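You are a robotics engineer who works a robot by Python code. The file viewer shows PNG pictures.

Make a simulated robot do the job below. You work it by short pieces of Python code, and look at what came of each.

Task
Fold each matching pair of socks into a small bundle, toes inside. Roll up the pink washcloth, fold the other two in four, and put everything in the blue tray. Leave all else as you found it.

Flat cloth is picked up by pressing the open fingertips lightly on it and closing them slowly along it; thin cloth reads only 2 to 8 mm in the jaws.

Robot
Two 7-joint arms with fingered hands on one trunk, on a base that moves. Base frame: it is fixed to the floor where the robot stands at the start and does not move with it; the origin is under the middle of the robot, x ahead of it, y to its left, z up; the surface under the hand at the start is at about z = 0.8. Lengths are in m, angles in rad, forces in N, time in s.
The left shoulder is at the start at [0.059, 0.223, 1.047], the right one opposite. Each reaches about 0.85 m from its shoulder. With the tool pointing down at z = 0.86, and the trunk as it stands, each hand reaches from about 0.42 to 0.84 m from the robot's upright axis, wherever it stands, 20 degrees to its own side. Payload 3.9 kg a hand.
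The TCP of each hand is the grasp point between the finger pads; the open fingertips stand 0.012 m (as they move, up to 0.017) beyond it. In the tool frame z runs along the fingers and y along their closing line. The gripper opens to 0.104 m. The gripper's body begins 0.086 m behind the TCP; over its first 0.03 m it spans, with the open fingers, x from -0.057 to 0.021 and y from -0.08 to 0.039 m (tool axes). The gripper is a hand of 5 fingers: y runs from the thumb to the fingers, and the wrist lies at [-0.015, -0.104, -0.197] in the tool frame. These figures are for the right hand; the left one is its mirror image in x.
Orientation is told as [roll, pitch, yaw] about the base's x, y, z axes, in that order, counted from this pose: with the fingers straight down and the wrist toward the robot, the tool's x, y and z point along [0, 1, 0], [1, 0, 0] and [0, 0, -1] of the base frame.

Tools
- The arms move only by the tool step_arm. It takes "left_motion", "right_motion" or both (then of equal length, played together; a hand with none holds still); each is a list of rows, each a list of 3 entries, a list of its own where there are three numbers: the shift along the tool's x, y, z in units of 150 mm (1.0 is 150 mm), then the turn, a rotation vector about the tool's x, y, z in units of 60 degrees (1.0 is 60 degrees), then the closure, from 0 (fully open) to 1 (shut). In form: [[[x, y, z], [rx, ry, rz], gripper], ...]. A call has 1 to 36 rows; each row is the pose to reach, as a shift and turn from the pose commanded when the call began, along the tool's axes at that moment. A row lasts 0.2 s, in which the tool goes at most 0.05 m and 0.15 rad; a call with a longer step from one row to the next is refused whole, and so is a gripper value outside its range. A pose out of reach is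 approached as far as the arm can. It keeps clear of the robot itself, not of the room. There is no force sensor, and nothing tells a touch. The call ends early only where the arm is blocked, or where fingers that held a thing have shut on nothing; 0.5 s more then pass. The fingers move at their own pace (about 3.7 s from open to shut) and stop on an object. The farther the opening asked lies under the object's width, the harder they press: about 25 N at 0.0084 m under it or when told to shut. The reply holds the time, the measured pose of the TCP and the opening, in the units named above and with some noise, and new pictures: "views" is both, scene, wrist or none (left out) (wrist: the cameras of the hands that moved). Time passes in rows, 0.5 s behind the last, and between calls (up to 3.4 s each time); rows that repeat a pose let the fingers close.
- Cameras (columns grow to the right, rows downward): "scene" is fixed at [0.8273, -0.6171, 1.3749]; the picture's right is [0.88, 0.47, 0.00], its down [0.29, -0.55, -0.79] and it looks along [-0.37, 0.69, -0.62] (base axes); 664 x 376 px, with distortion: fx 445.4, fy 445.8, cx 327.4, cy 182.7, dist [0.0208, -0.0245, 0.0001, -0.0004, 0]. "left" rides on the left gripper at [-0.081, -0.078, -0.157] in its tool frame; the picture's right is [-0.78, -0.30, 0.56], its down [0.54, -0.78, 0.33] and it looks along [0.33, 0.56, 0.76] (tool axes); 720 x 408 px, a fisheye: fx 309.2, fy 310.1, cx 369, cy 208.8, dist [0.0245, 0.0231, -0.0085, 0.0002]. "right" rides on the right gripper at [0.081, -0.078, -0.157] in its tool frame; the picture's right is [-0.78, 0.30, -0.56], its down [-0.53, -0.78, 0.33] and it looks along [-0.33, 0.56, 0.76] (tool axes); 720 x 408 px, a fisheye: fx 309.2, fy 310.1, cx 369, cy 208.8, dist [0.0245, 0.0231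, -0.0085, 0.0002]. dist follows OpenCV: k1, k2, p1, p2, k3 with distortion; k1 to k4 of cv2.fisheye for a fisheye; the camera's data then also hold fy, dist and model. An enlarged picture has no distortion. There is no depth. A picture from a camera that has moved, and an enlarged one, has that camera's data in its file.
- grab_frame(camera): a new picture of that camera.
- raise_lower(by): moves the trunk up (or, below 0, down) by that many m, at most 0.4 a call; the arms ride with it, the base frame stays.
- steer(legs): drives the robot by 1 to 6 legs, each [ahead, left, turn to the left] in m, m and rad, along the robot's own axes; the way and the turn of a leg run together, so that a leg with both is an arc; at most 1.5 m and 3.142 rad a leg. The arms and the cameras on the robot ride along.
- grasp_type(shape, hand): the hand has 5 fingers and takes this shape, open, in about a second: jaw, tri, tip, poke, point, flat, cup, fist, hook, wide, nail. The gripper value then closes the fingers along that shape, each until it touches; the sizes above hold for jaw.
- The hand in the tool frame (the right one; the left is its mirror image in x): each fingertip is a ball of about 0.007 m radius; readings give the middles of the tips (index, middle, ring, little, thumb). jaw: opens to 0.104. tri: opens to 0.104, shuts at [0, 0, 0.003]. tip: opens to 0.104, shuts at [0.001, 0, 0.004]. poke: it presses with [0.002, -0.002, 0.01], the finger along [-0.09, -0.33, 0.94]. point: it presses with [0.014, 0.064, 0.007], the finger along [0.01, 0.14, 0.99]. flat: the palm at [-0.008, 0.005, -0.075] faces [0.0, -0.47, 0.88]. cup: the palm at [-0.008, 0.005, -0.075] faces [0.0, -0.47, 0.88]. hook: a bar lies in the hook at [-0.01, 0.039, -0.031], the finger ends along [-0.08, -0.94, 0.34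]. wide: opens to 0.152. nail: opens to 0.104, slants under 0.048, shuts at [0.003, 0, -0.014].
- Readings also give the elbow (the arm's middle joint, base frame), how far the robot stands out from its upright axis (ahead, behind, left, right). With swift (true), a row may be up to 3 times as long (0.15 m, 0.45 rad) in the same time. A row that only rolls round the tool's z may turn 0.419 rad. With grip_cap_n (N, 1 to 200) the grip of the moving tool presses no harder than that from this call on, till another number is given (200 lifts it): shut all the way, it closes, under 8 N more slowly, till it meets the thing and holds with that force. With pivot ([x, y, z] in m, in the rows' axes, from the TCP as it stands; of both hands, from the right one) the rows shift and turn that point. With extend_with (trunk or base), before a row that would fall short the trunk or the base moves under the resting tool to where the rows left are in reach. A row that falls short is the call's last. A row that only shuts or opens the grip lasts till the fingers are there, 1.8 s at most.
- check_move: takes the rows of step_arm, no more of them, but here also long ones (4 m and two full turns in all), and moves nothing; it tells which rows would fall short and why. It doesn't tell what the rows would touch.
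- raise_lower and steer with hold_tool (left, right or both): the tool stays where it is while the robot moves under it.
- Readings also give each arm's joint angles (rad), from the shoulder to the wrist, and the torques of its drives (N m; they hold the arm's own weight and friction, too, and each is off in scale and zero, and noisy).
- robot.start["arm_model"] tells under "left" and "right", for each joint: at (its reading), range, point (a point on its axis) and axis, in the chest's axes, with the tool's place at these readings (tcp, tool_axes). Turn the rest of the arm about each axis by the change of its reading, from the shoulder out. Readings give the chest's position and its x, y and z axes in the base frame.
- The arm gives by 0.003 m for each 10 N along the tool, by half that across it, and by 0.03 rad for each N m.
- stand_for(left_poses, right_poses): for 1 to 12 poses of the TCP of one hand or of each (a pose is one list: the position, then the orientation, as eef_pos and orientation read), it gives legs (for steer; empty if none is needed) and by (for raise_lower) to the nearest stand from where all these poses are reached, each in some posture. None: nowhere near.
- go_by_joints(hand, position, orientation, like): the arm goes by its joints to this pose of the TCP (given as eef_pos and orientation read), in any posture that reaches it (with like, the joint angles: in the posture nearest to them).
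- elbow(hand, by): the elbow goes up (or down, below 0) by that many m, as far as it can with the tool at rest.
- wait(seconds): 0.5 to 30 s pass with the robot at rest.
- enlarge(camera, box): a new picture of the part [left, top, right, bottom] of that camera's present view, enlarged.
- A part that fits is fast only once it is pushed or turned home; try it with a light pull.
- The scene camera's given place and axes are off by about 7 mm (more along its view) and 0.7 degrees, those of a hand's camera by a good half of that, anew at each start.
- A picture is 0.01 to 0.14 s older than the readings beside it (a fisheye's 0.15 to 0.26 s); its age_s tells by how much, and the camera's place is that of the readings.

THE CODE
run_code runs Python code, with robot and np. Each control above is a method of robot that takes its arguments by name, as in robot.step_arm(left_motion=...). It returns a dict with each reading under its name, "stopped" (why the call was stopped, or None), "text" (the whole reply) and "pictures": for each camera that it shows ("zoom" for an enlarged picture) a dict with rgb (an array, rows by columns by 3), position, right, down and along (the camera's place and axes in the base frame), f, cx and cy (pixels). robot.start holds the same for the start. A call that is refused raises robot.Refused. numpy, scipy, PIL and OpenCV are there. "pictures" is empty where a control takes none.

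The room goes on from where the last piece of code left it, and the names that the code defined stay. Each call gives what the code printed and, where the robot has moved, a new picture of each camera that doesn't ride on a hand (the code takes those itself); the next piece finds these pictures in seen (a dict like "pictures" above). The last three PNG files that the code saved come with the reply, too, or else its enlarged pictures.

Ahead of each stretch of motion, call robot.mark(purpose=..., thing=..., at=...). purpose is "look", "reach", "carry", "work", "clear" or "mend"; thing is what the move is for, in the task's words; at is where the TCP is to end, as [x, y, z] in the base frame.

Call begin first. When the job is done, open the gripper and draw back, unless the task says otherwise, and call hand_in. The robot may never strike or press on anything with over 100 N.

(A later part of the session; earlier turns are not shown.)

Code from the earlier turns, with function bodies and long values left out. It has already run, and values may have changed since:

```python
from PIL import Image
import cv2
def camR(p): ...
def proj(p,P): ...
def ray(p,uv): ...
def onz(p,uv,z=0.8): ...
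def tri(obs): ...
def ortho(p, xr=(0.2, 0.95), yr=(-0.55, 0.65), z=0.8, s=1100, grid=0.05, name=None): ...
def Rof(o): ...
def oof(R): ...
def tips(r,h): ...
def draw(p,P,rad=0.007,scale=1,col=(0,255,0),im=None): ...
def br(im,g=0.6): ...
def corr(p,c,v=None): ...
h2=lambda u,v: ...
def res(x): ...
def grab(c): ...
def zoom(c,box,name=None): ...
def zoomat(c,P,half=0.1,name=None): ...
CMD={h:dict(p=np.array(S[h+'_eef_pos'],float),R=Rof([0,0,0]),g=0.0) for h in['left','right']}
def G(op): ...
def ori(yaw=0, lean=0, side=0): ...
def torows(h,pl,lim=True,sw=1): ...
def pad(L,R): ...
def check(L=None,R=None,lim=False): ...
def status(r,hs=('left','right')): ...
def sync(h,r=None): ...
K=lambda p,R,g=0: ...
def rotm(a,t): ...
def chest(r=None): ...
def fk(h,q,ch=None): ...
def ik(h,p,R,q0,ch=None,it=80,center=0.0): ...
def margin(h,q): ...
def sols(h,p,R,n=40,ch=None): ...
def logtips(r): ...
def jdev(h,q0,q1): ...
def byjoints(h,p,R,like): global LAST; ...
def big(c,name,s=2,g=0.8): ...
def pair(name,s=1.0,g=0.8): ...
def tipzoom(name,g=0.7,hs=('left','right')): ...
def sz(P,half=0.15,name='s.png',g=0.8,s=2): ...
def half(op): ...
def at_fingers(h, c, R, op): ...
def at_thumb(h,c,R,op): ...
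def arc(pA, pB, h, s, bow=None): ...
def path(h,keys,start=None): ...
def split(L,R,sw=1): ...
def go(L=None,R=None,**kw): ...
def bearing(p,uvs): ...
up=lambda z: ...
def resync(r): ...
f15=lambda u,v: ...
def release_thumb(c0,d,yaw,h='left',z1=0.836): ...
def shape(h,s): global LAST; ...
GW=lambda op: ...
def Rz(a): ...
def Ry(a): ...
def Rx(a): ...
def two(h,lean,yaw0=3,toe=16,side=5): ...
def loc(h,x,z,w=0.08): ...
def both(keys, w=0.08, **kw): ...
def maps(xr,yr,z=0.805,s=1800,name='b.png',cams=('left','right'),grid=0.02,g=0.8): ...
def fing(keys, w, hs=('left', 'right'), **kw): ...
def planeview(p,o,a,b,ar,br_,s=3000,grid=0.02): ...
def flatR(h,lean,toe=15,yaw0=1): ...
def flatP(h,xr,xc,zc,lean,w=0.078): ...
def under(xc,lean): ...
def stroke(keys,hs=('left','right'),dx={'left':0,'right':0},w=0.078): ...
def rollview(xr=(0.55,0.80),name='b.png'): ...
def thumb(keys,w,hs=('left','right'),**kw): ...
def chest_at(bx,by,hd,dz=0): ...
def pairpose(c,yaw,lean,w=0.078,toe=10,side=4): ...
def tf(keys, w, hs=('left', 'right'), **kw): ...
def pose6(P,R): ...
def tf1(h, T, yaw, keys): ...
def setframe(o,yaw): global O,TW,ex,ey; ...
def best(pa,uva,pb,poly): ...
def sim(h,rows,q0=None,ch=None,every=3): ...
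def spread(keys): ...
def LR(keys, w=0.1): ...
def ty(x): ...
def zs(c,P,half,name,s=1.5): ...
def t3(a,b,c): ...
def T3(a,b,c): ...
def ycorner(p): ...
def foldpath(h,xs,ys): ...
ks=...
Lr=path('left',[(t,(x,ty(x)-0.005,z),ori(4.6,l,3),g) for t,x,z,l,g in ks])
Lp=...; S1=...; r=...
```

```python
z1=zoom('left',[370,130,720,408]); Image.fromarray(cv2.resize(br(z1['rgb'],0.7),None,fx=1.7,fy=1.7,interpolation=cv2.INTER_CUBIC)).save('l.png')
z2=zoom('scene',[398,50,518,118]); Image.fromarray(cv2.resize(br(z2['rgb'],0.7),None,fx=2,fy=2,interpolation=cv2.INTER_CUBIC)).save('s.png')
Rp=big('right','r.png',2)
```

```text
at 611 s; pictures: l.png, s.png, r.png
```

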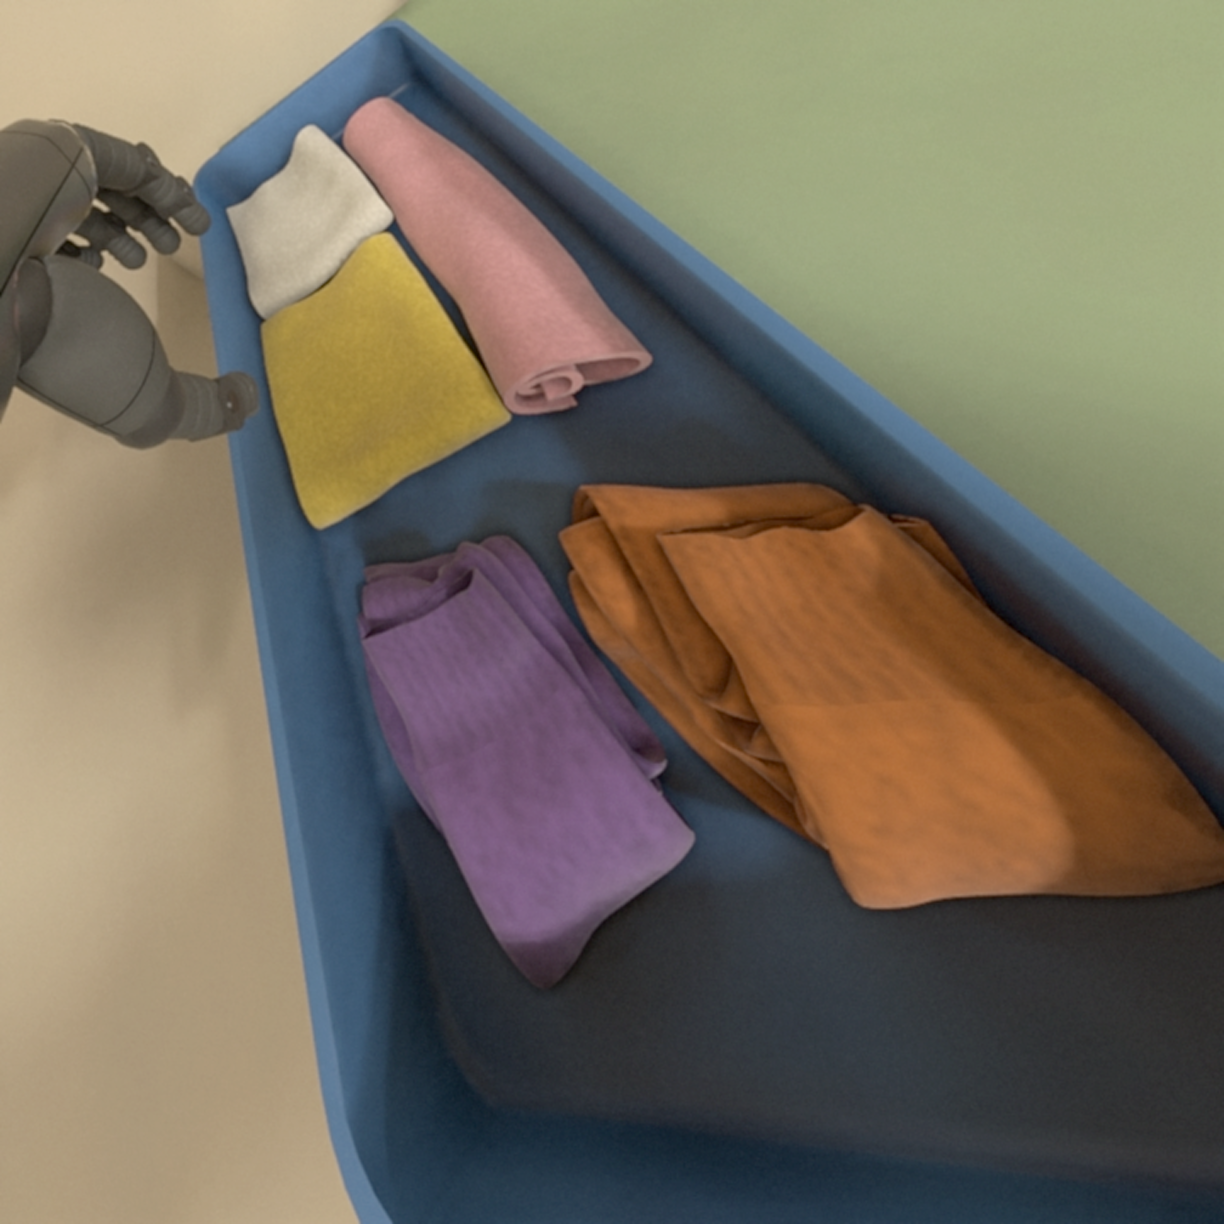

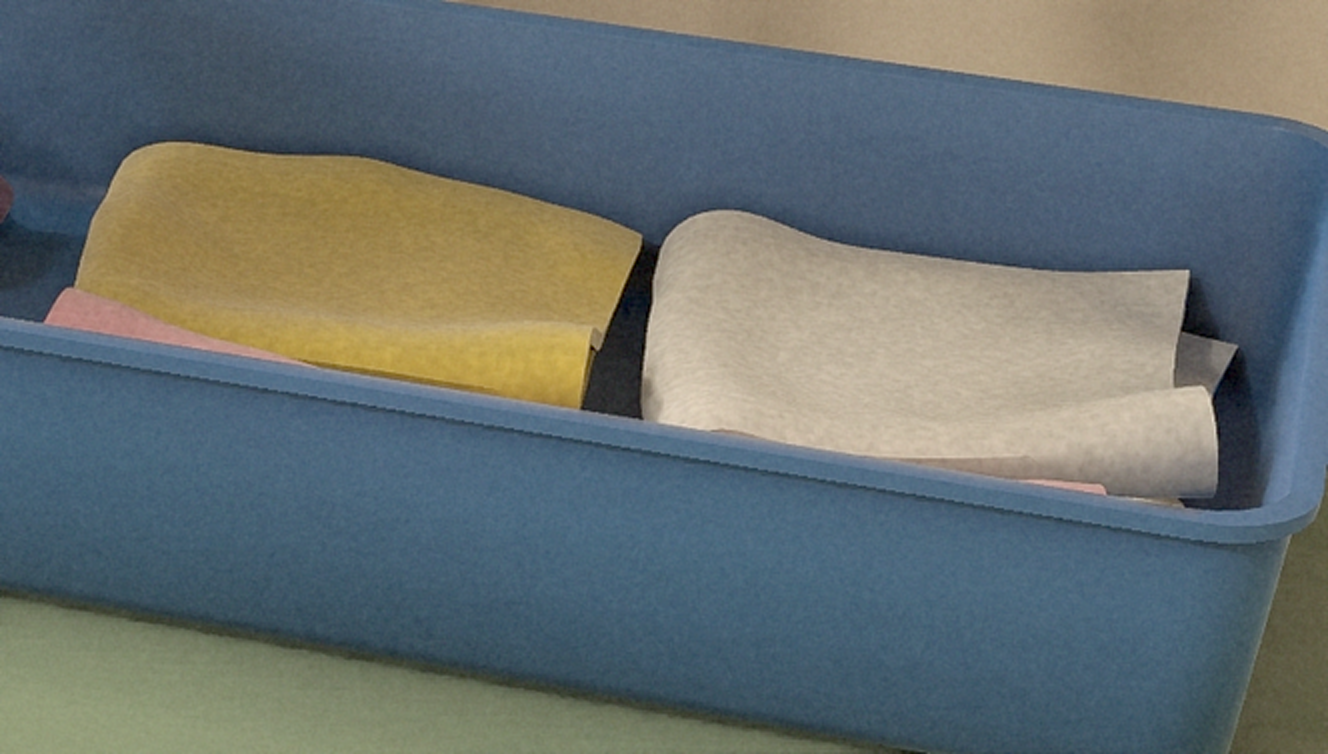

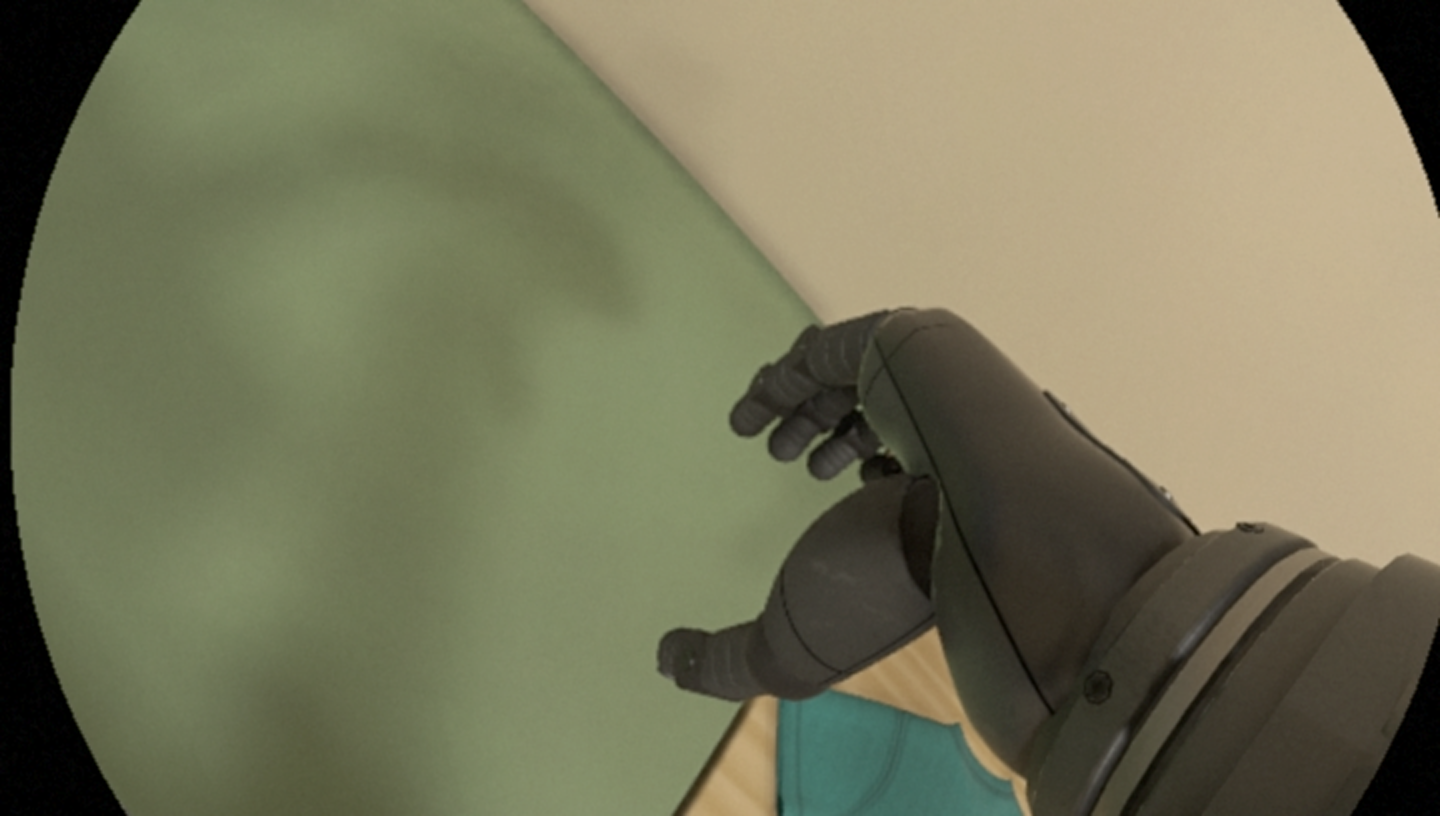

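```python
z3=zoom('left',[380,200,580,400]); Image.fromarray(cv2.resize(br(z3['rgb'],0.7),None,fx=1.7,fy=1.7,interpolation=cv2.INTER_CUBIC)).save('l.png')
ledge=np.array([(263,323),(263,360),(271,400),(285,450),(298,495),(308,520),(320,528)])/1.7
for uv in [(640,235),(560,207),(460,178),(365,156),(280,154),(175,142)]:
    e,X=best(z2,np.array(uv)/2,z1,ledge); print('yellow',uv,X.round(3),round(e,4))
bedge=np.array([(227,209),(238,245),(246,275),(250,297),(262,317)])/1.7
for uv in [(1189,271),(1020,269),(860,246),(730,210)]:
    e,X=best(z2,np.array(uv)/2,z1,bedge); print('beige',uv,X.round(3),round(e,4))
print(tri([(z2,np.array((592,326))/2),(z1,np.array((380,233))/1.7)]),tri([(z2,np.array((1200,387))/2),(z1,np.array((308,126))/1.7)]))
```

```text
yellow (640, 235) [0.588 0.627 0.819] 0.0001
yellow (560, 207) [0.567 0.628 0.822] 0.0
yellow (460, 178) [0.541 0.624 0.826] 0.0001
yellow (365, 156) [0.516 0.619 0.829] 0.0001
yellow (280, 154) [0.494 0.617 0.826] 0.0001
yellow (175, 142) [0.467 0.612 0.826] 0.0
beige (1189, 271) [0.721 0.641 0.831] 0.0
beige (1020, 269) [0.682 0.638 0.824] 0.0001
beige (860, 246) [0.643 0.633 0.825] 0.0001
beige (730, 210) [0.61  0.626 0.831] 0.0001
(array([0.6017981 , 0.51225881, 0.84409996]), [np.float64(0.0012178069115726293), np.float64(0.0012178069115724886)]) (array([0.73863144, 0.53283298, 0.85051381]), [np.float64(7.655997841732666e-05), np.float64(7.655997841750924e-05)])
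at 611 s; pictures: l.png
```

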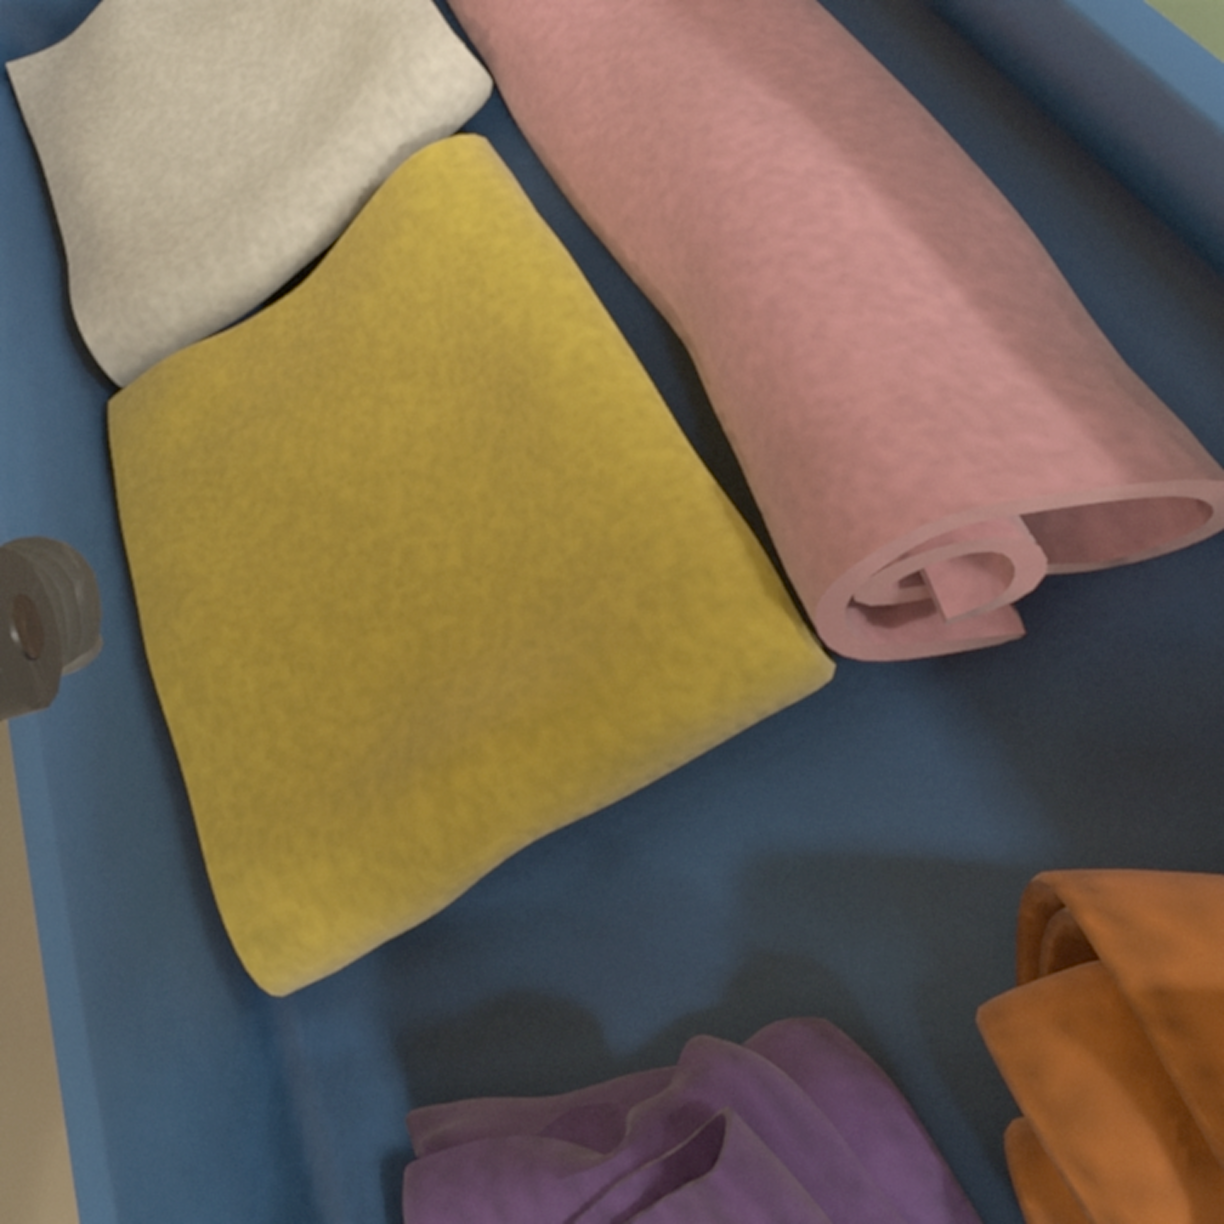

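```python
S1=sz([0.56,0.55,0.85],0.24,'s.png')
def ony(p,uv,f):
    d=ray(p,np.array(uv)/2)[0]; o=p['position']; t=1.3
    for i in range(5):
        X=o+d*t; t=(f(X[0])-o[1])/d[1]
    return (o+d*t).round(3)
f=lambda x:0.619+(x-0.516)*0.11
for uv in [(600,345),(650,354),(700,363),(750,372),(813,380)]: print('before',uv,ony(S1,uv,f))
print('floor line',[ony(S1,uv,lambda x:0.622+(x-0.52)*0.08) for uv in [(400,330)]])
z4=zoom('left',[395,250,475,330]); Image.fromarray(cv2.resize(br(z4['rgb'],0.55),None,fx=1.5,fy=1.5,interpolation=cv2.INTER_CUBIC)).save('l.png')
z5=zoom('scene',[438,62,468,92]); Image.fromarray(cv2.resize(br(z5['rgb'],0.5),None,fx=1.5,fy=1.5,interpolation=cv2.INTER_CUBIC)).save('z.png')
```

```text
before (600, 345) [0.518 0.619 0.828]
before (650, 354) [0.536 0.621 0.827]
before (700, 363) [0.553 0.623 0.827]
before (750, 372) [0.571 0.625 0.826]
before (813, 380) [0.593 0.627 0.826]
floor line [array([0.444, 0.616, 0.82 ])]
at 611 s; pictures: s.png, l.png, z.png
```

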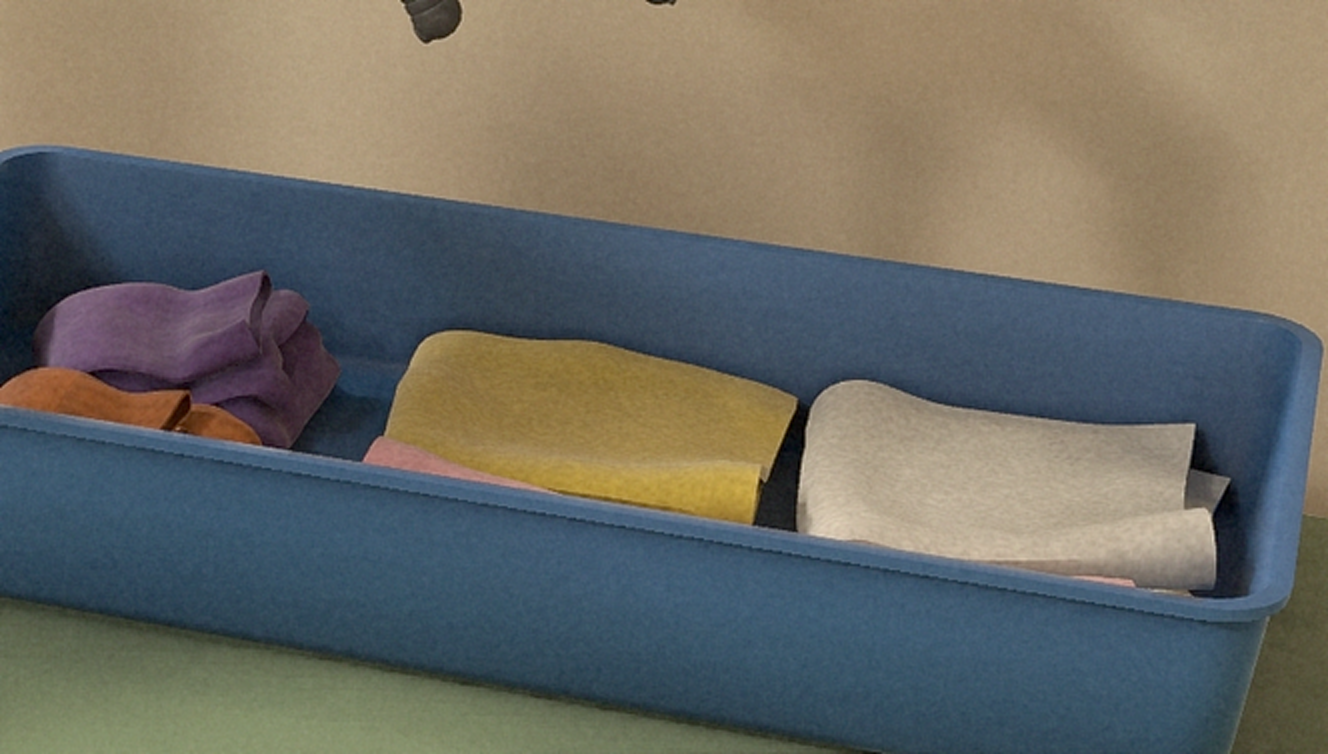

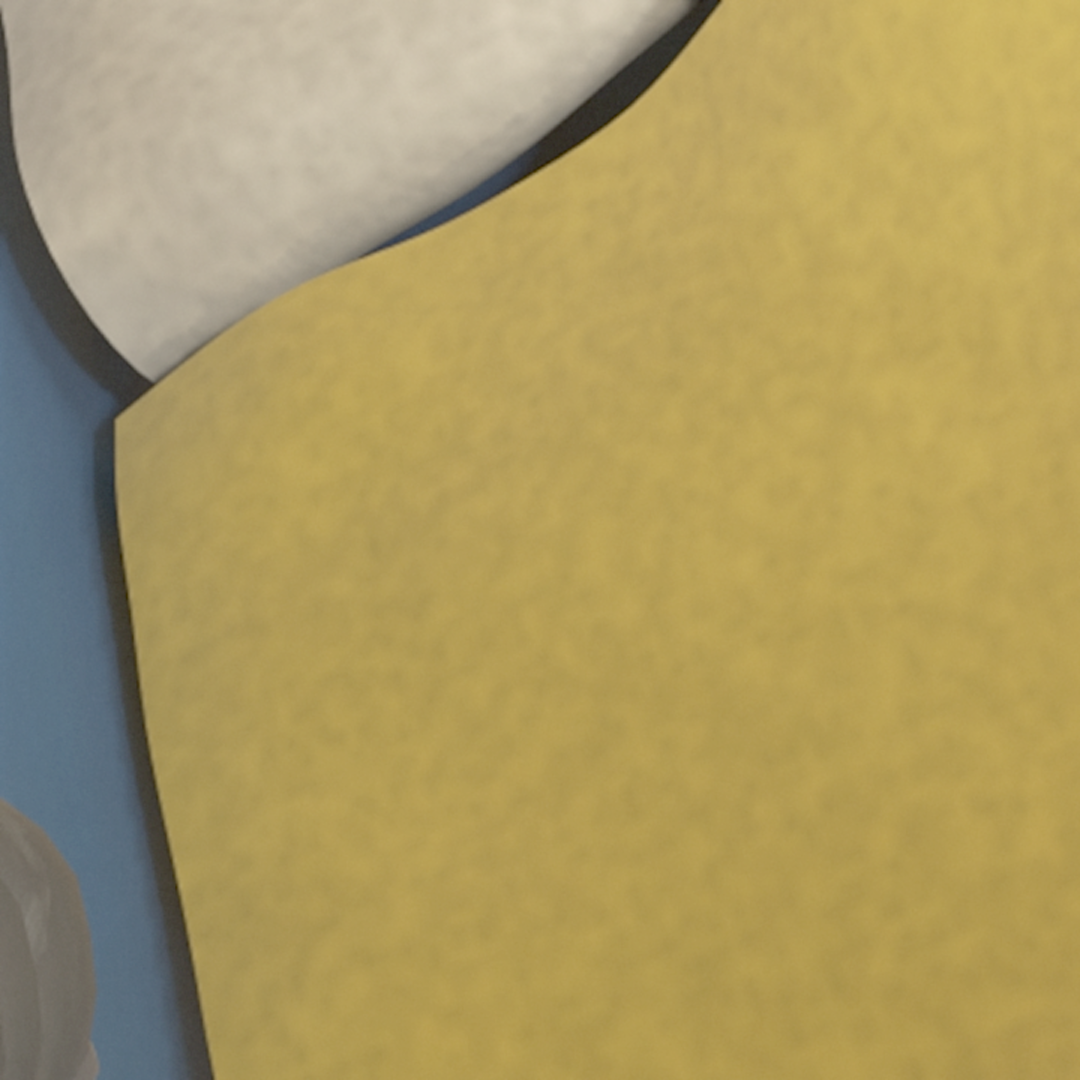

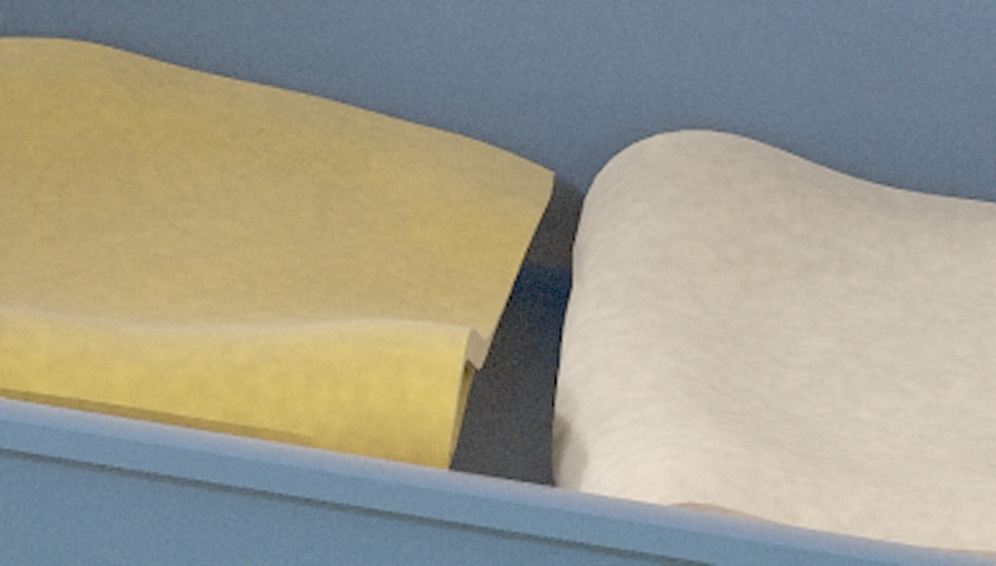

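```python
Lr=path('left',[(12,(0.49,0.36,1.02),ori(0,22,0),0)])
Rr=path('right',[(12,CMD['right']['p']+np.array([-0.02,0,0.04]),None,0)])
sim('left',Lr,every=3)
r=check(L=Lr,R=Rr)
if 'every row' in r['text']:
    robot.mark(purpose='clear',thing='blue tray',at=list(map(float,Lr[-1][0])))
    r=go(L=Lr,R=Rr)
    S1=sz([0.55,0.55,0.84],0.28,'s.png')
    Lp=big('left','l.png',2)
    a=grab('scene'); b=robot.start['pictures']['scene']
    Image.fromarray(cv2.resize(np.vstack([a['rgb'],b['rgb']]),None,fx=1.6,fy=1.6,interpolation=cv2.INTER_CUBIC)).save('c.png')
```

```text
left 3 e=0.000 [ 0.27  2.43 -0.43  2.09  1.13 -0.08  1.17] elb [0.07 0.49 1.29] wr [0.33 0.51 1.14] cam [0.38 0.42 1.1 ]
left 6 e=0.000 [ 0.34  2.38 -0.29  2.21  1.11 -0.26  1.24] elb [0.06 0.5  1.28] wr [0.33 0.46 1.15] cam [0.37 0.36 1.12]
left 9 e=0.000 [ 0.33  2.35 -0.12  2.31  1.08 -0.41  1.36] elb [0.06 0.5  1.27] wr [0.32 0.41 1.16] cam [0.36 0.31 1.13]
left 12 e=0.000 [ 0.3   2.35  0.01  2.36  1.06 -0.48  1.45] elb [0.07 0.5  1.28] wr [0.32 0.37 1.16] cam [0.36 0.28 1.14]
every row is in reach
left fingertips at the last pose, as now bent (base frame): [[0.526, 0.356, 1.029], [0.526, 0.373, 1.029], [0.525, 0.39, 1.033], [0.523, 0.405, 1.045], [0.456, 0.362, 1.002]]
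right fingertips at the last pose, as now bent (base frame): [[0.555, -0.237, 1.003], [0.563, -0.253, 1.003], [0.569, -0.268, 1.007], [0.574, -0.281, 1.02], [0.482, -0.278, 0.99]]
left [0.4907 0.362  1.0191] err mm [ 0.7  2.  -0.9] rot [-0.002  0.005  0.001] open 0.097 q [ 0.3   2.31  0.02  2.36  1.1  -0.51  1.38] tq [4.32, 8.12, 4.36, -4.15, -0.5, 0.08, 0.1]
right [ 0.5198 -0.2602  1.0003] err mm [-0.2 -0.2  0.3] rot [-0.002  0.001 -0.004] open 0.0949 q [ 2.53  1.52 -1.9   2.11  1.63 -1.15  0.28] tq [6.62, -8.19, 6.63, -1.51, -0.12, 0.95, -0.06]
t 614.1 stopped None chest [0.0697, 0.045, 1.0505]
at 616 s; pictures: scene, s.png, l.png, c.png
```

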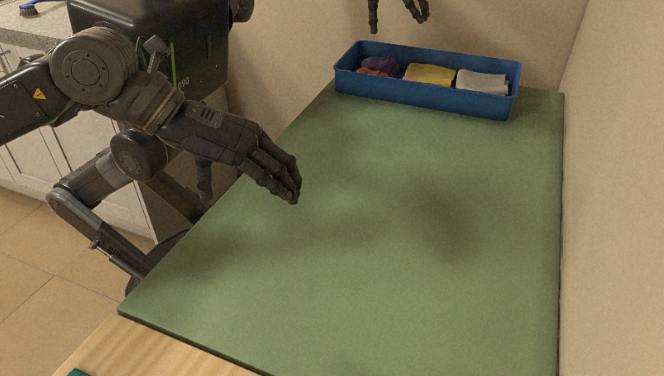

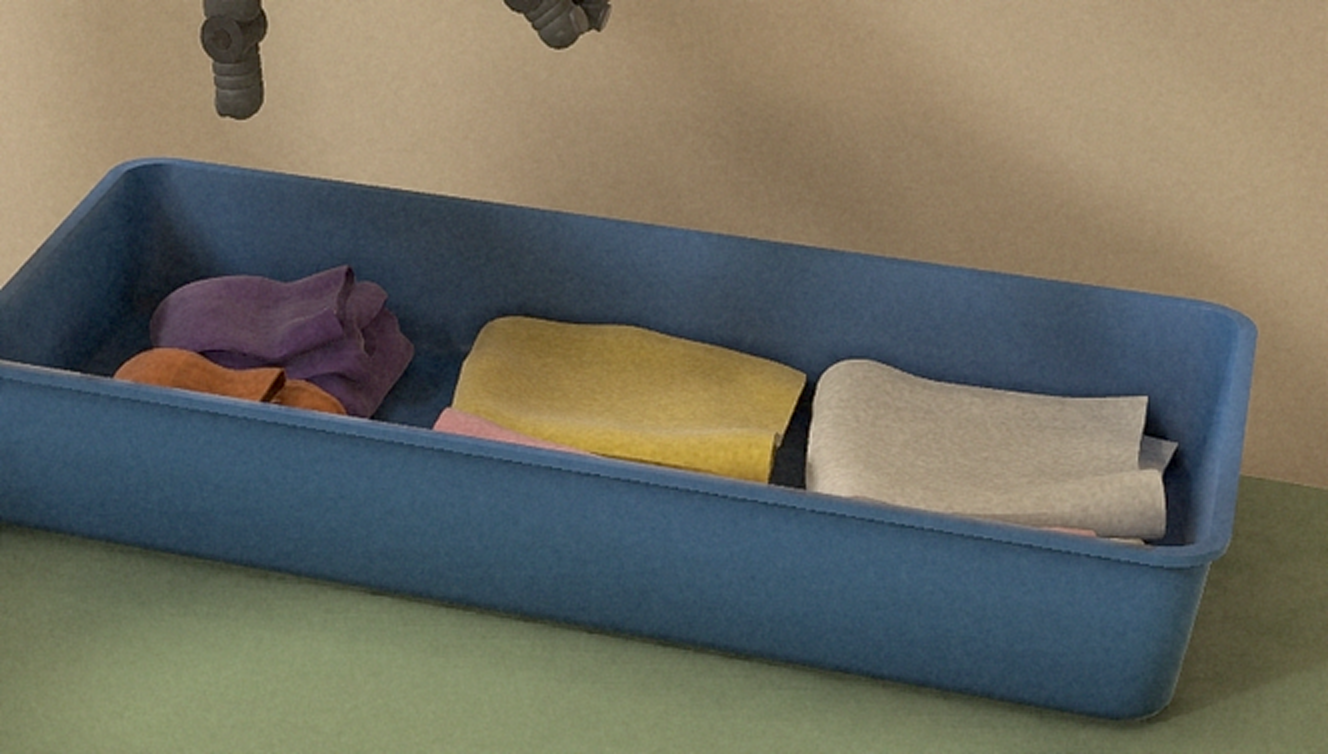

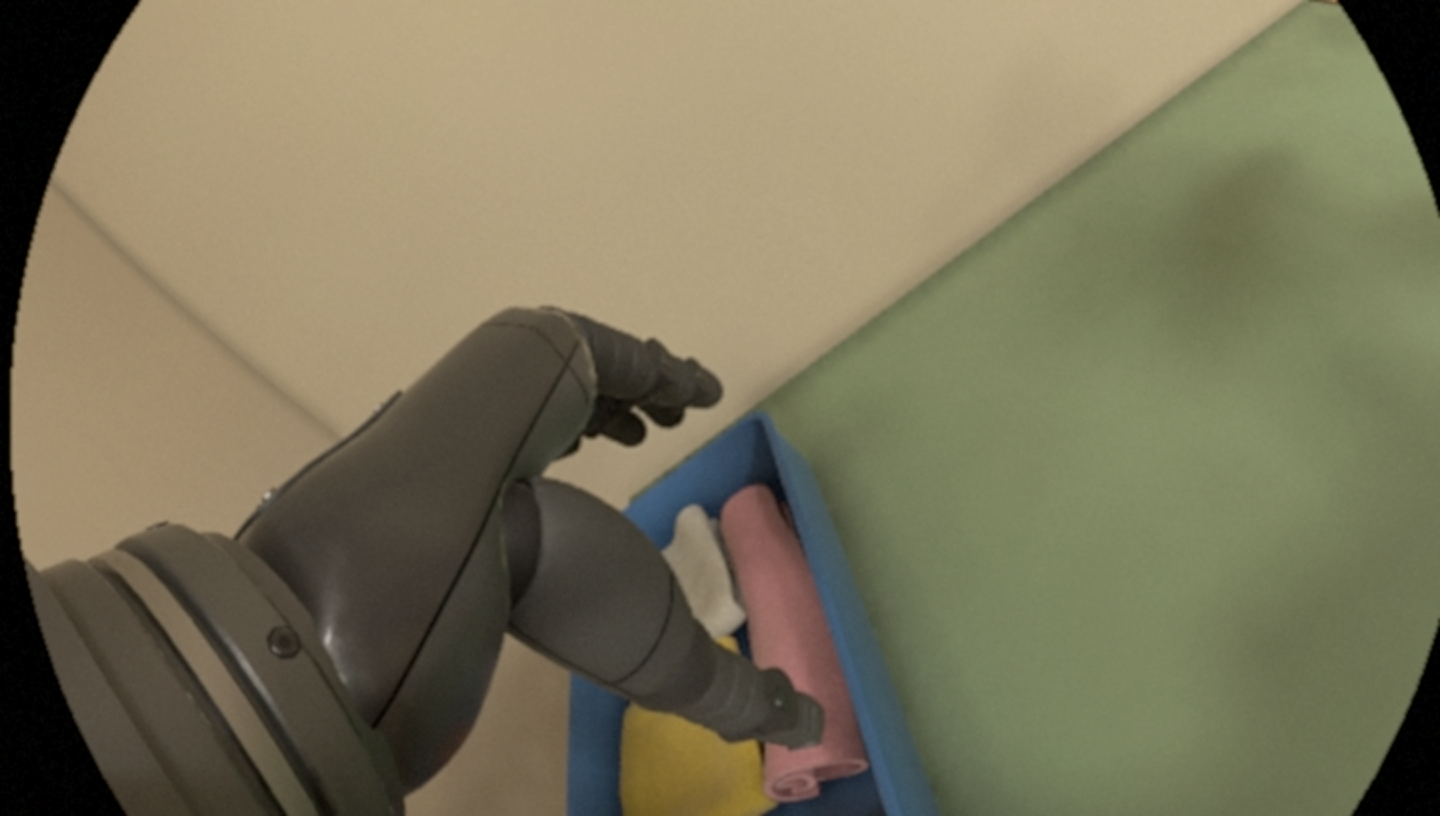

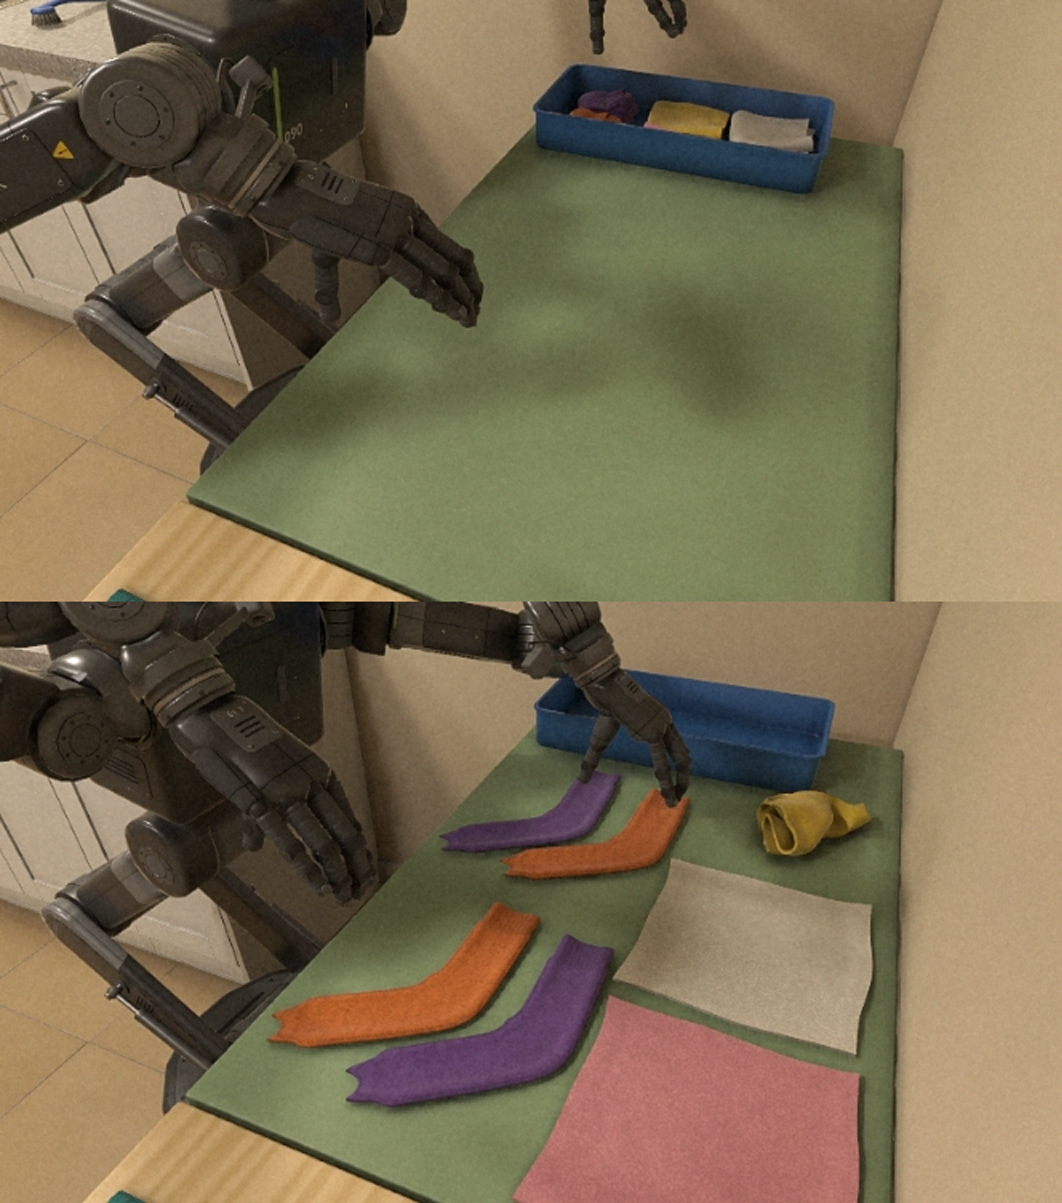

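Request:
hand_in()

```text
Handed in.
```

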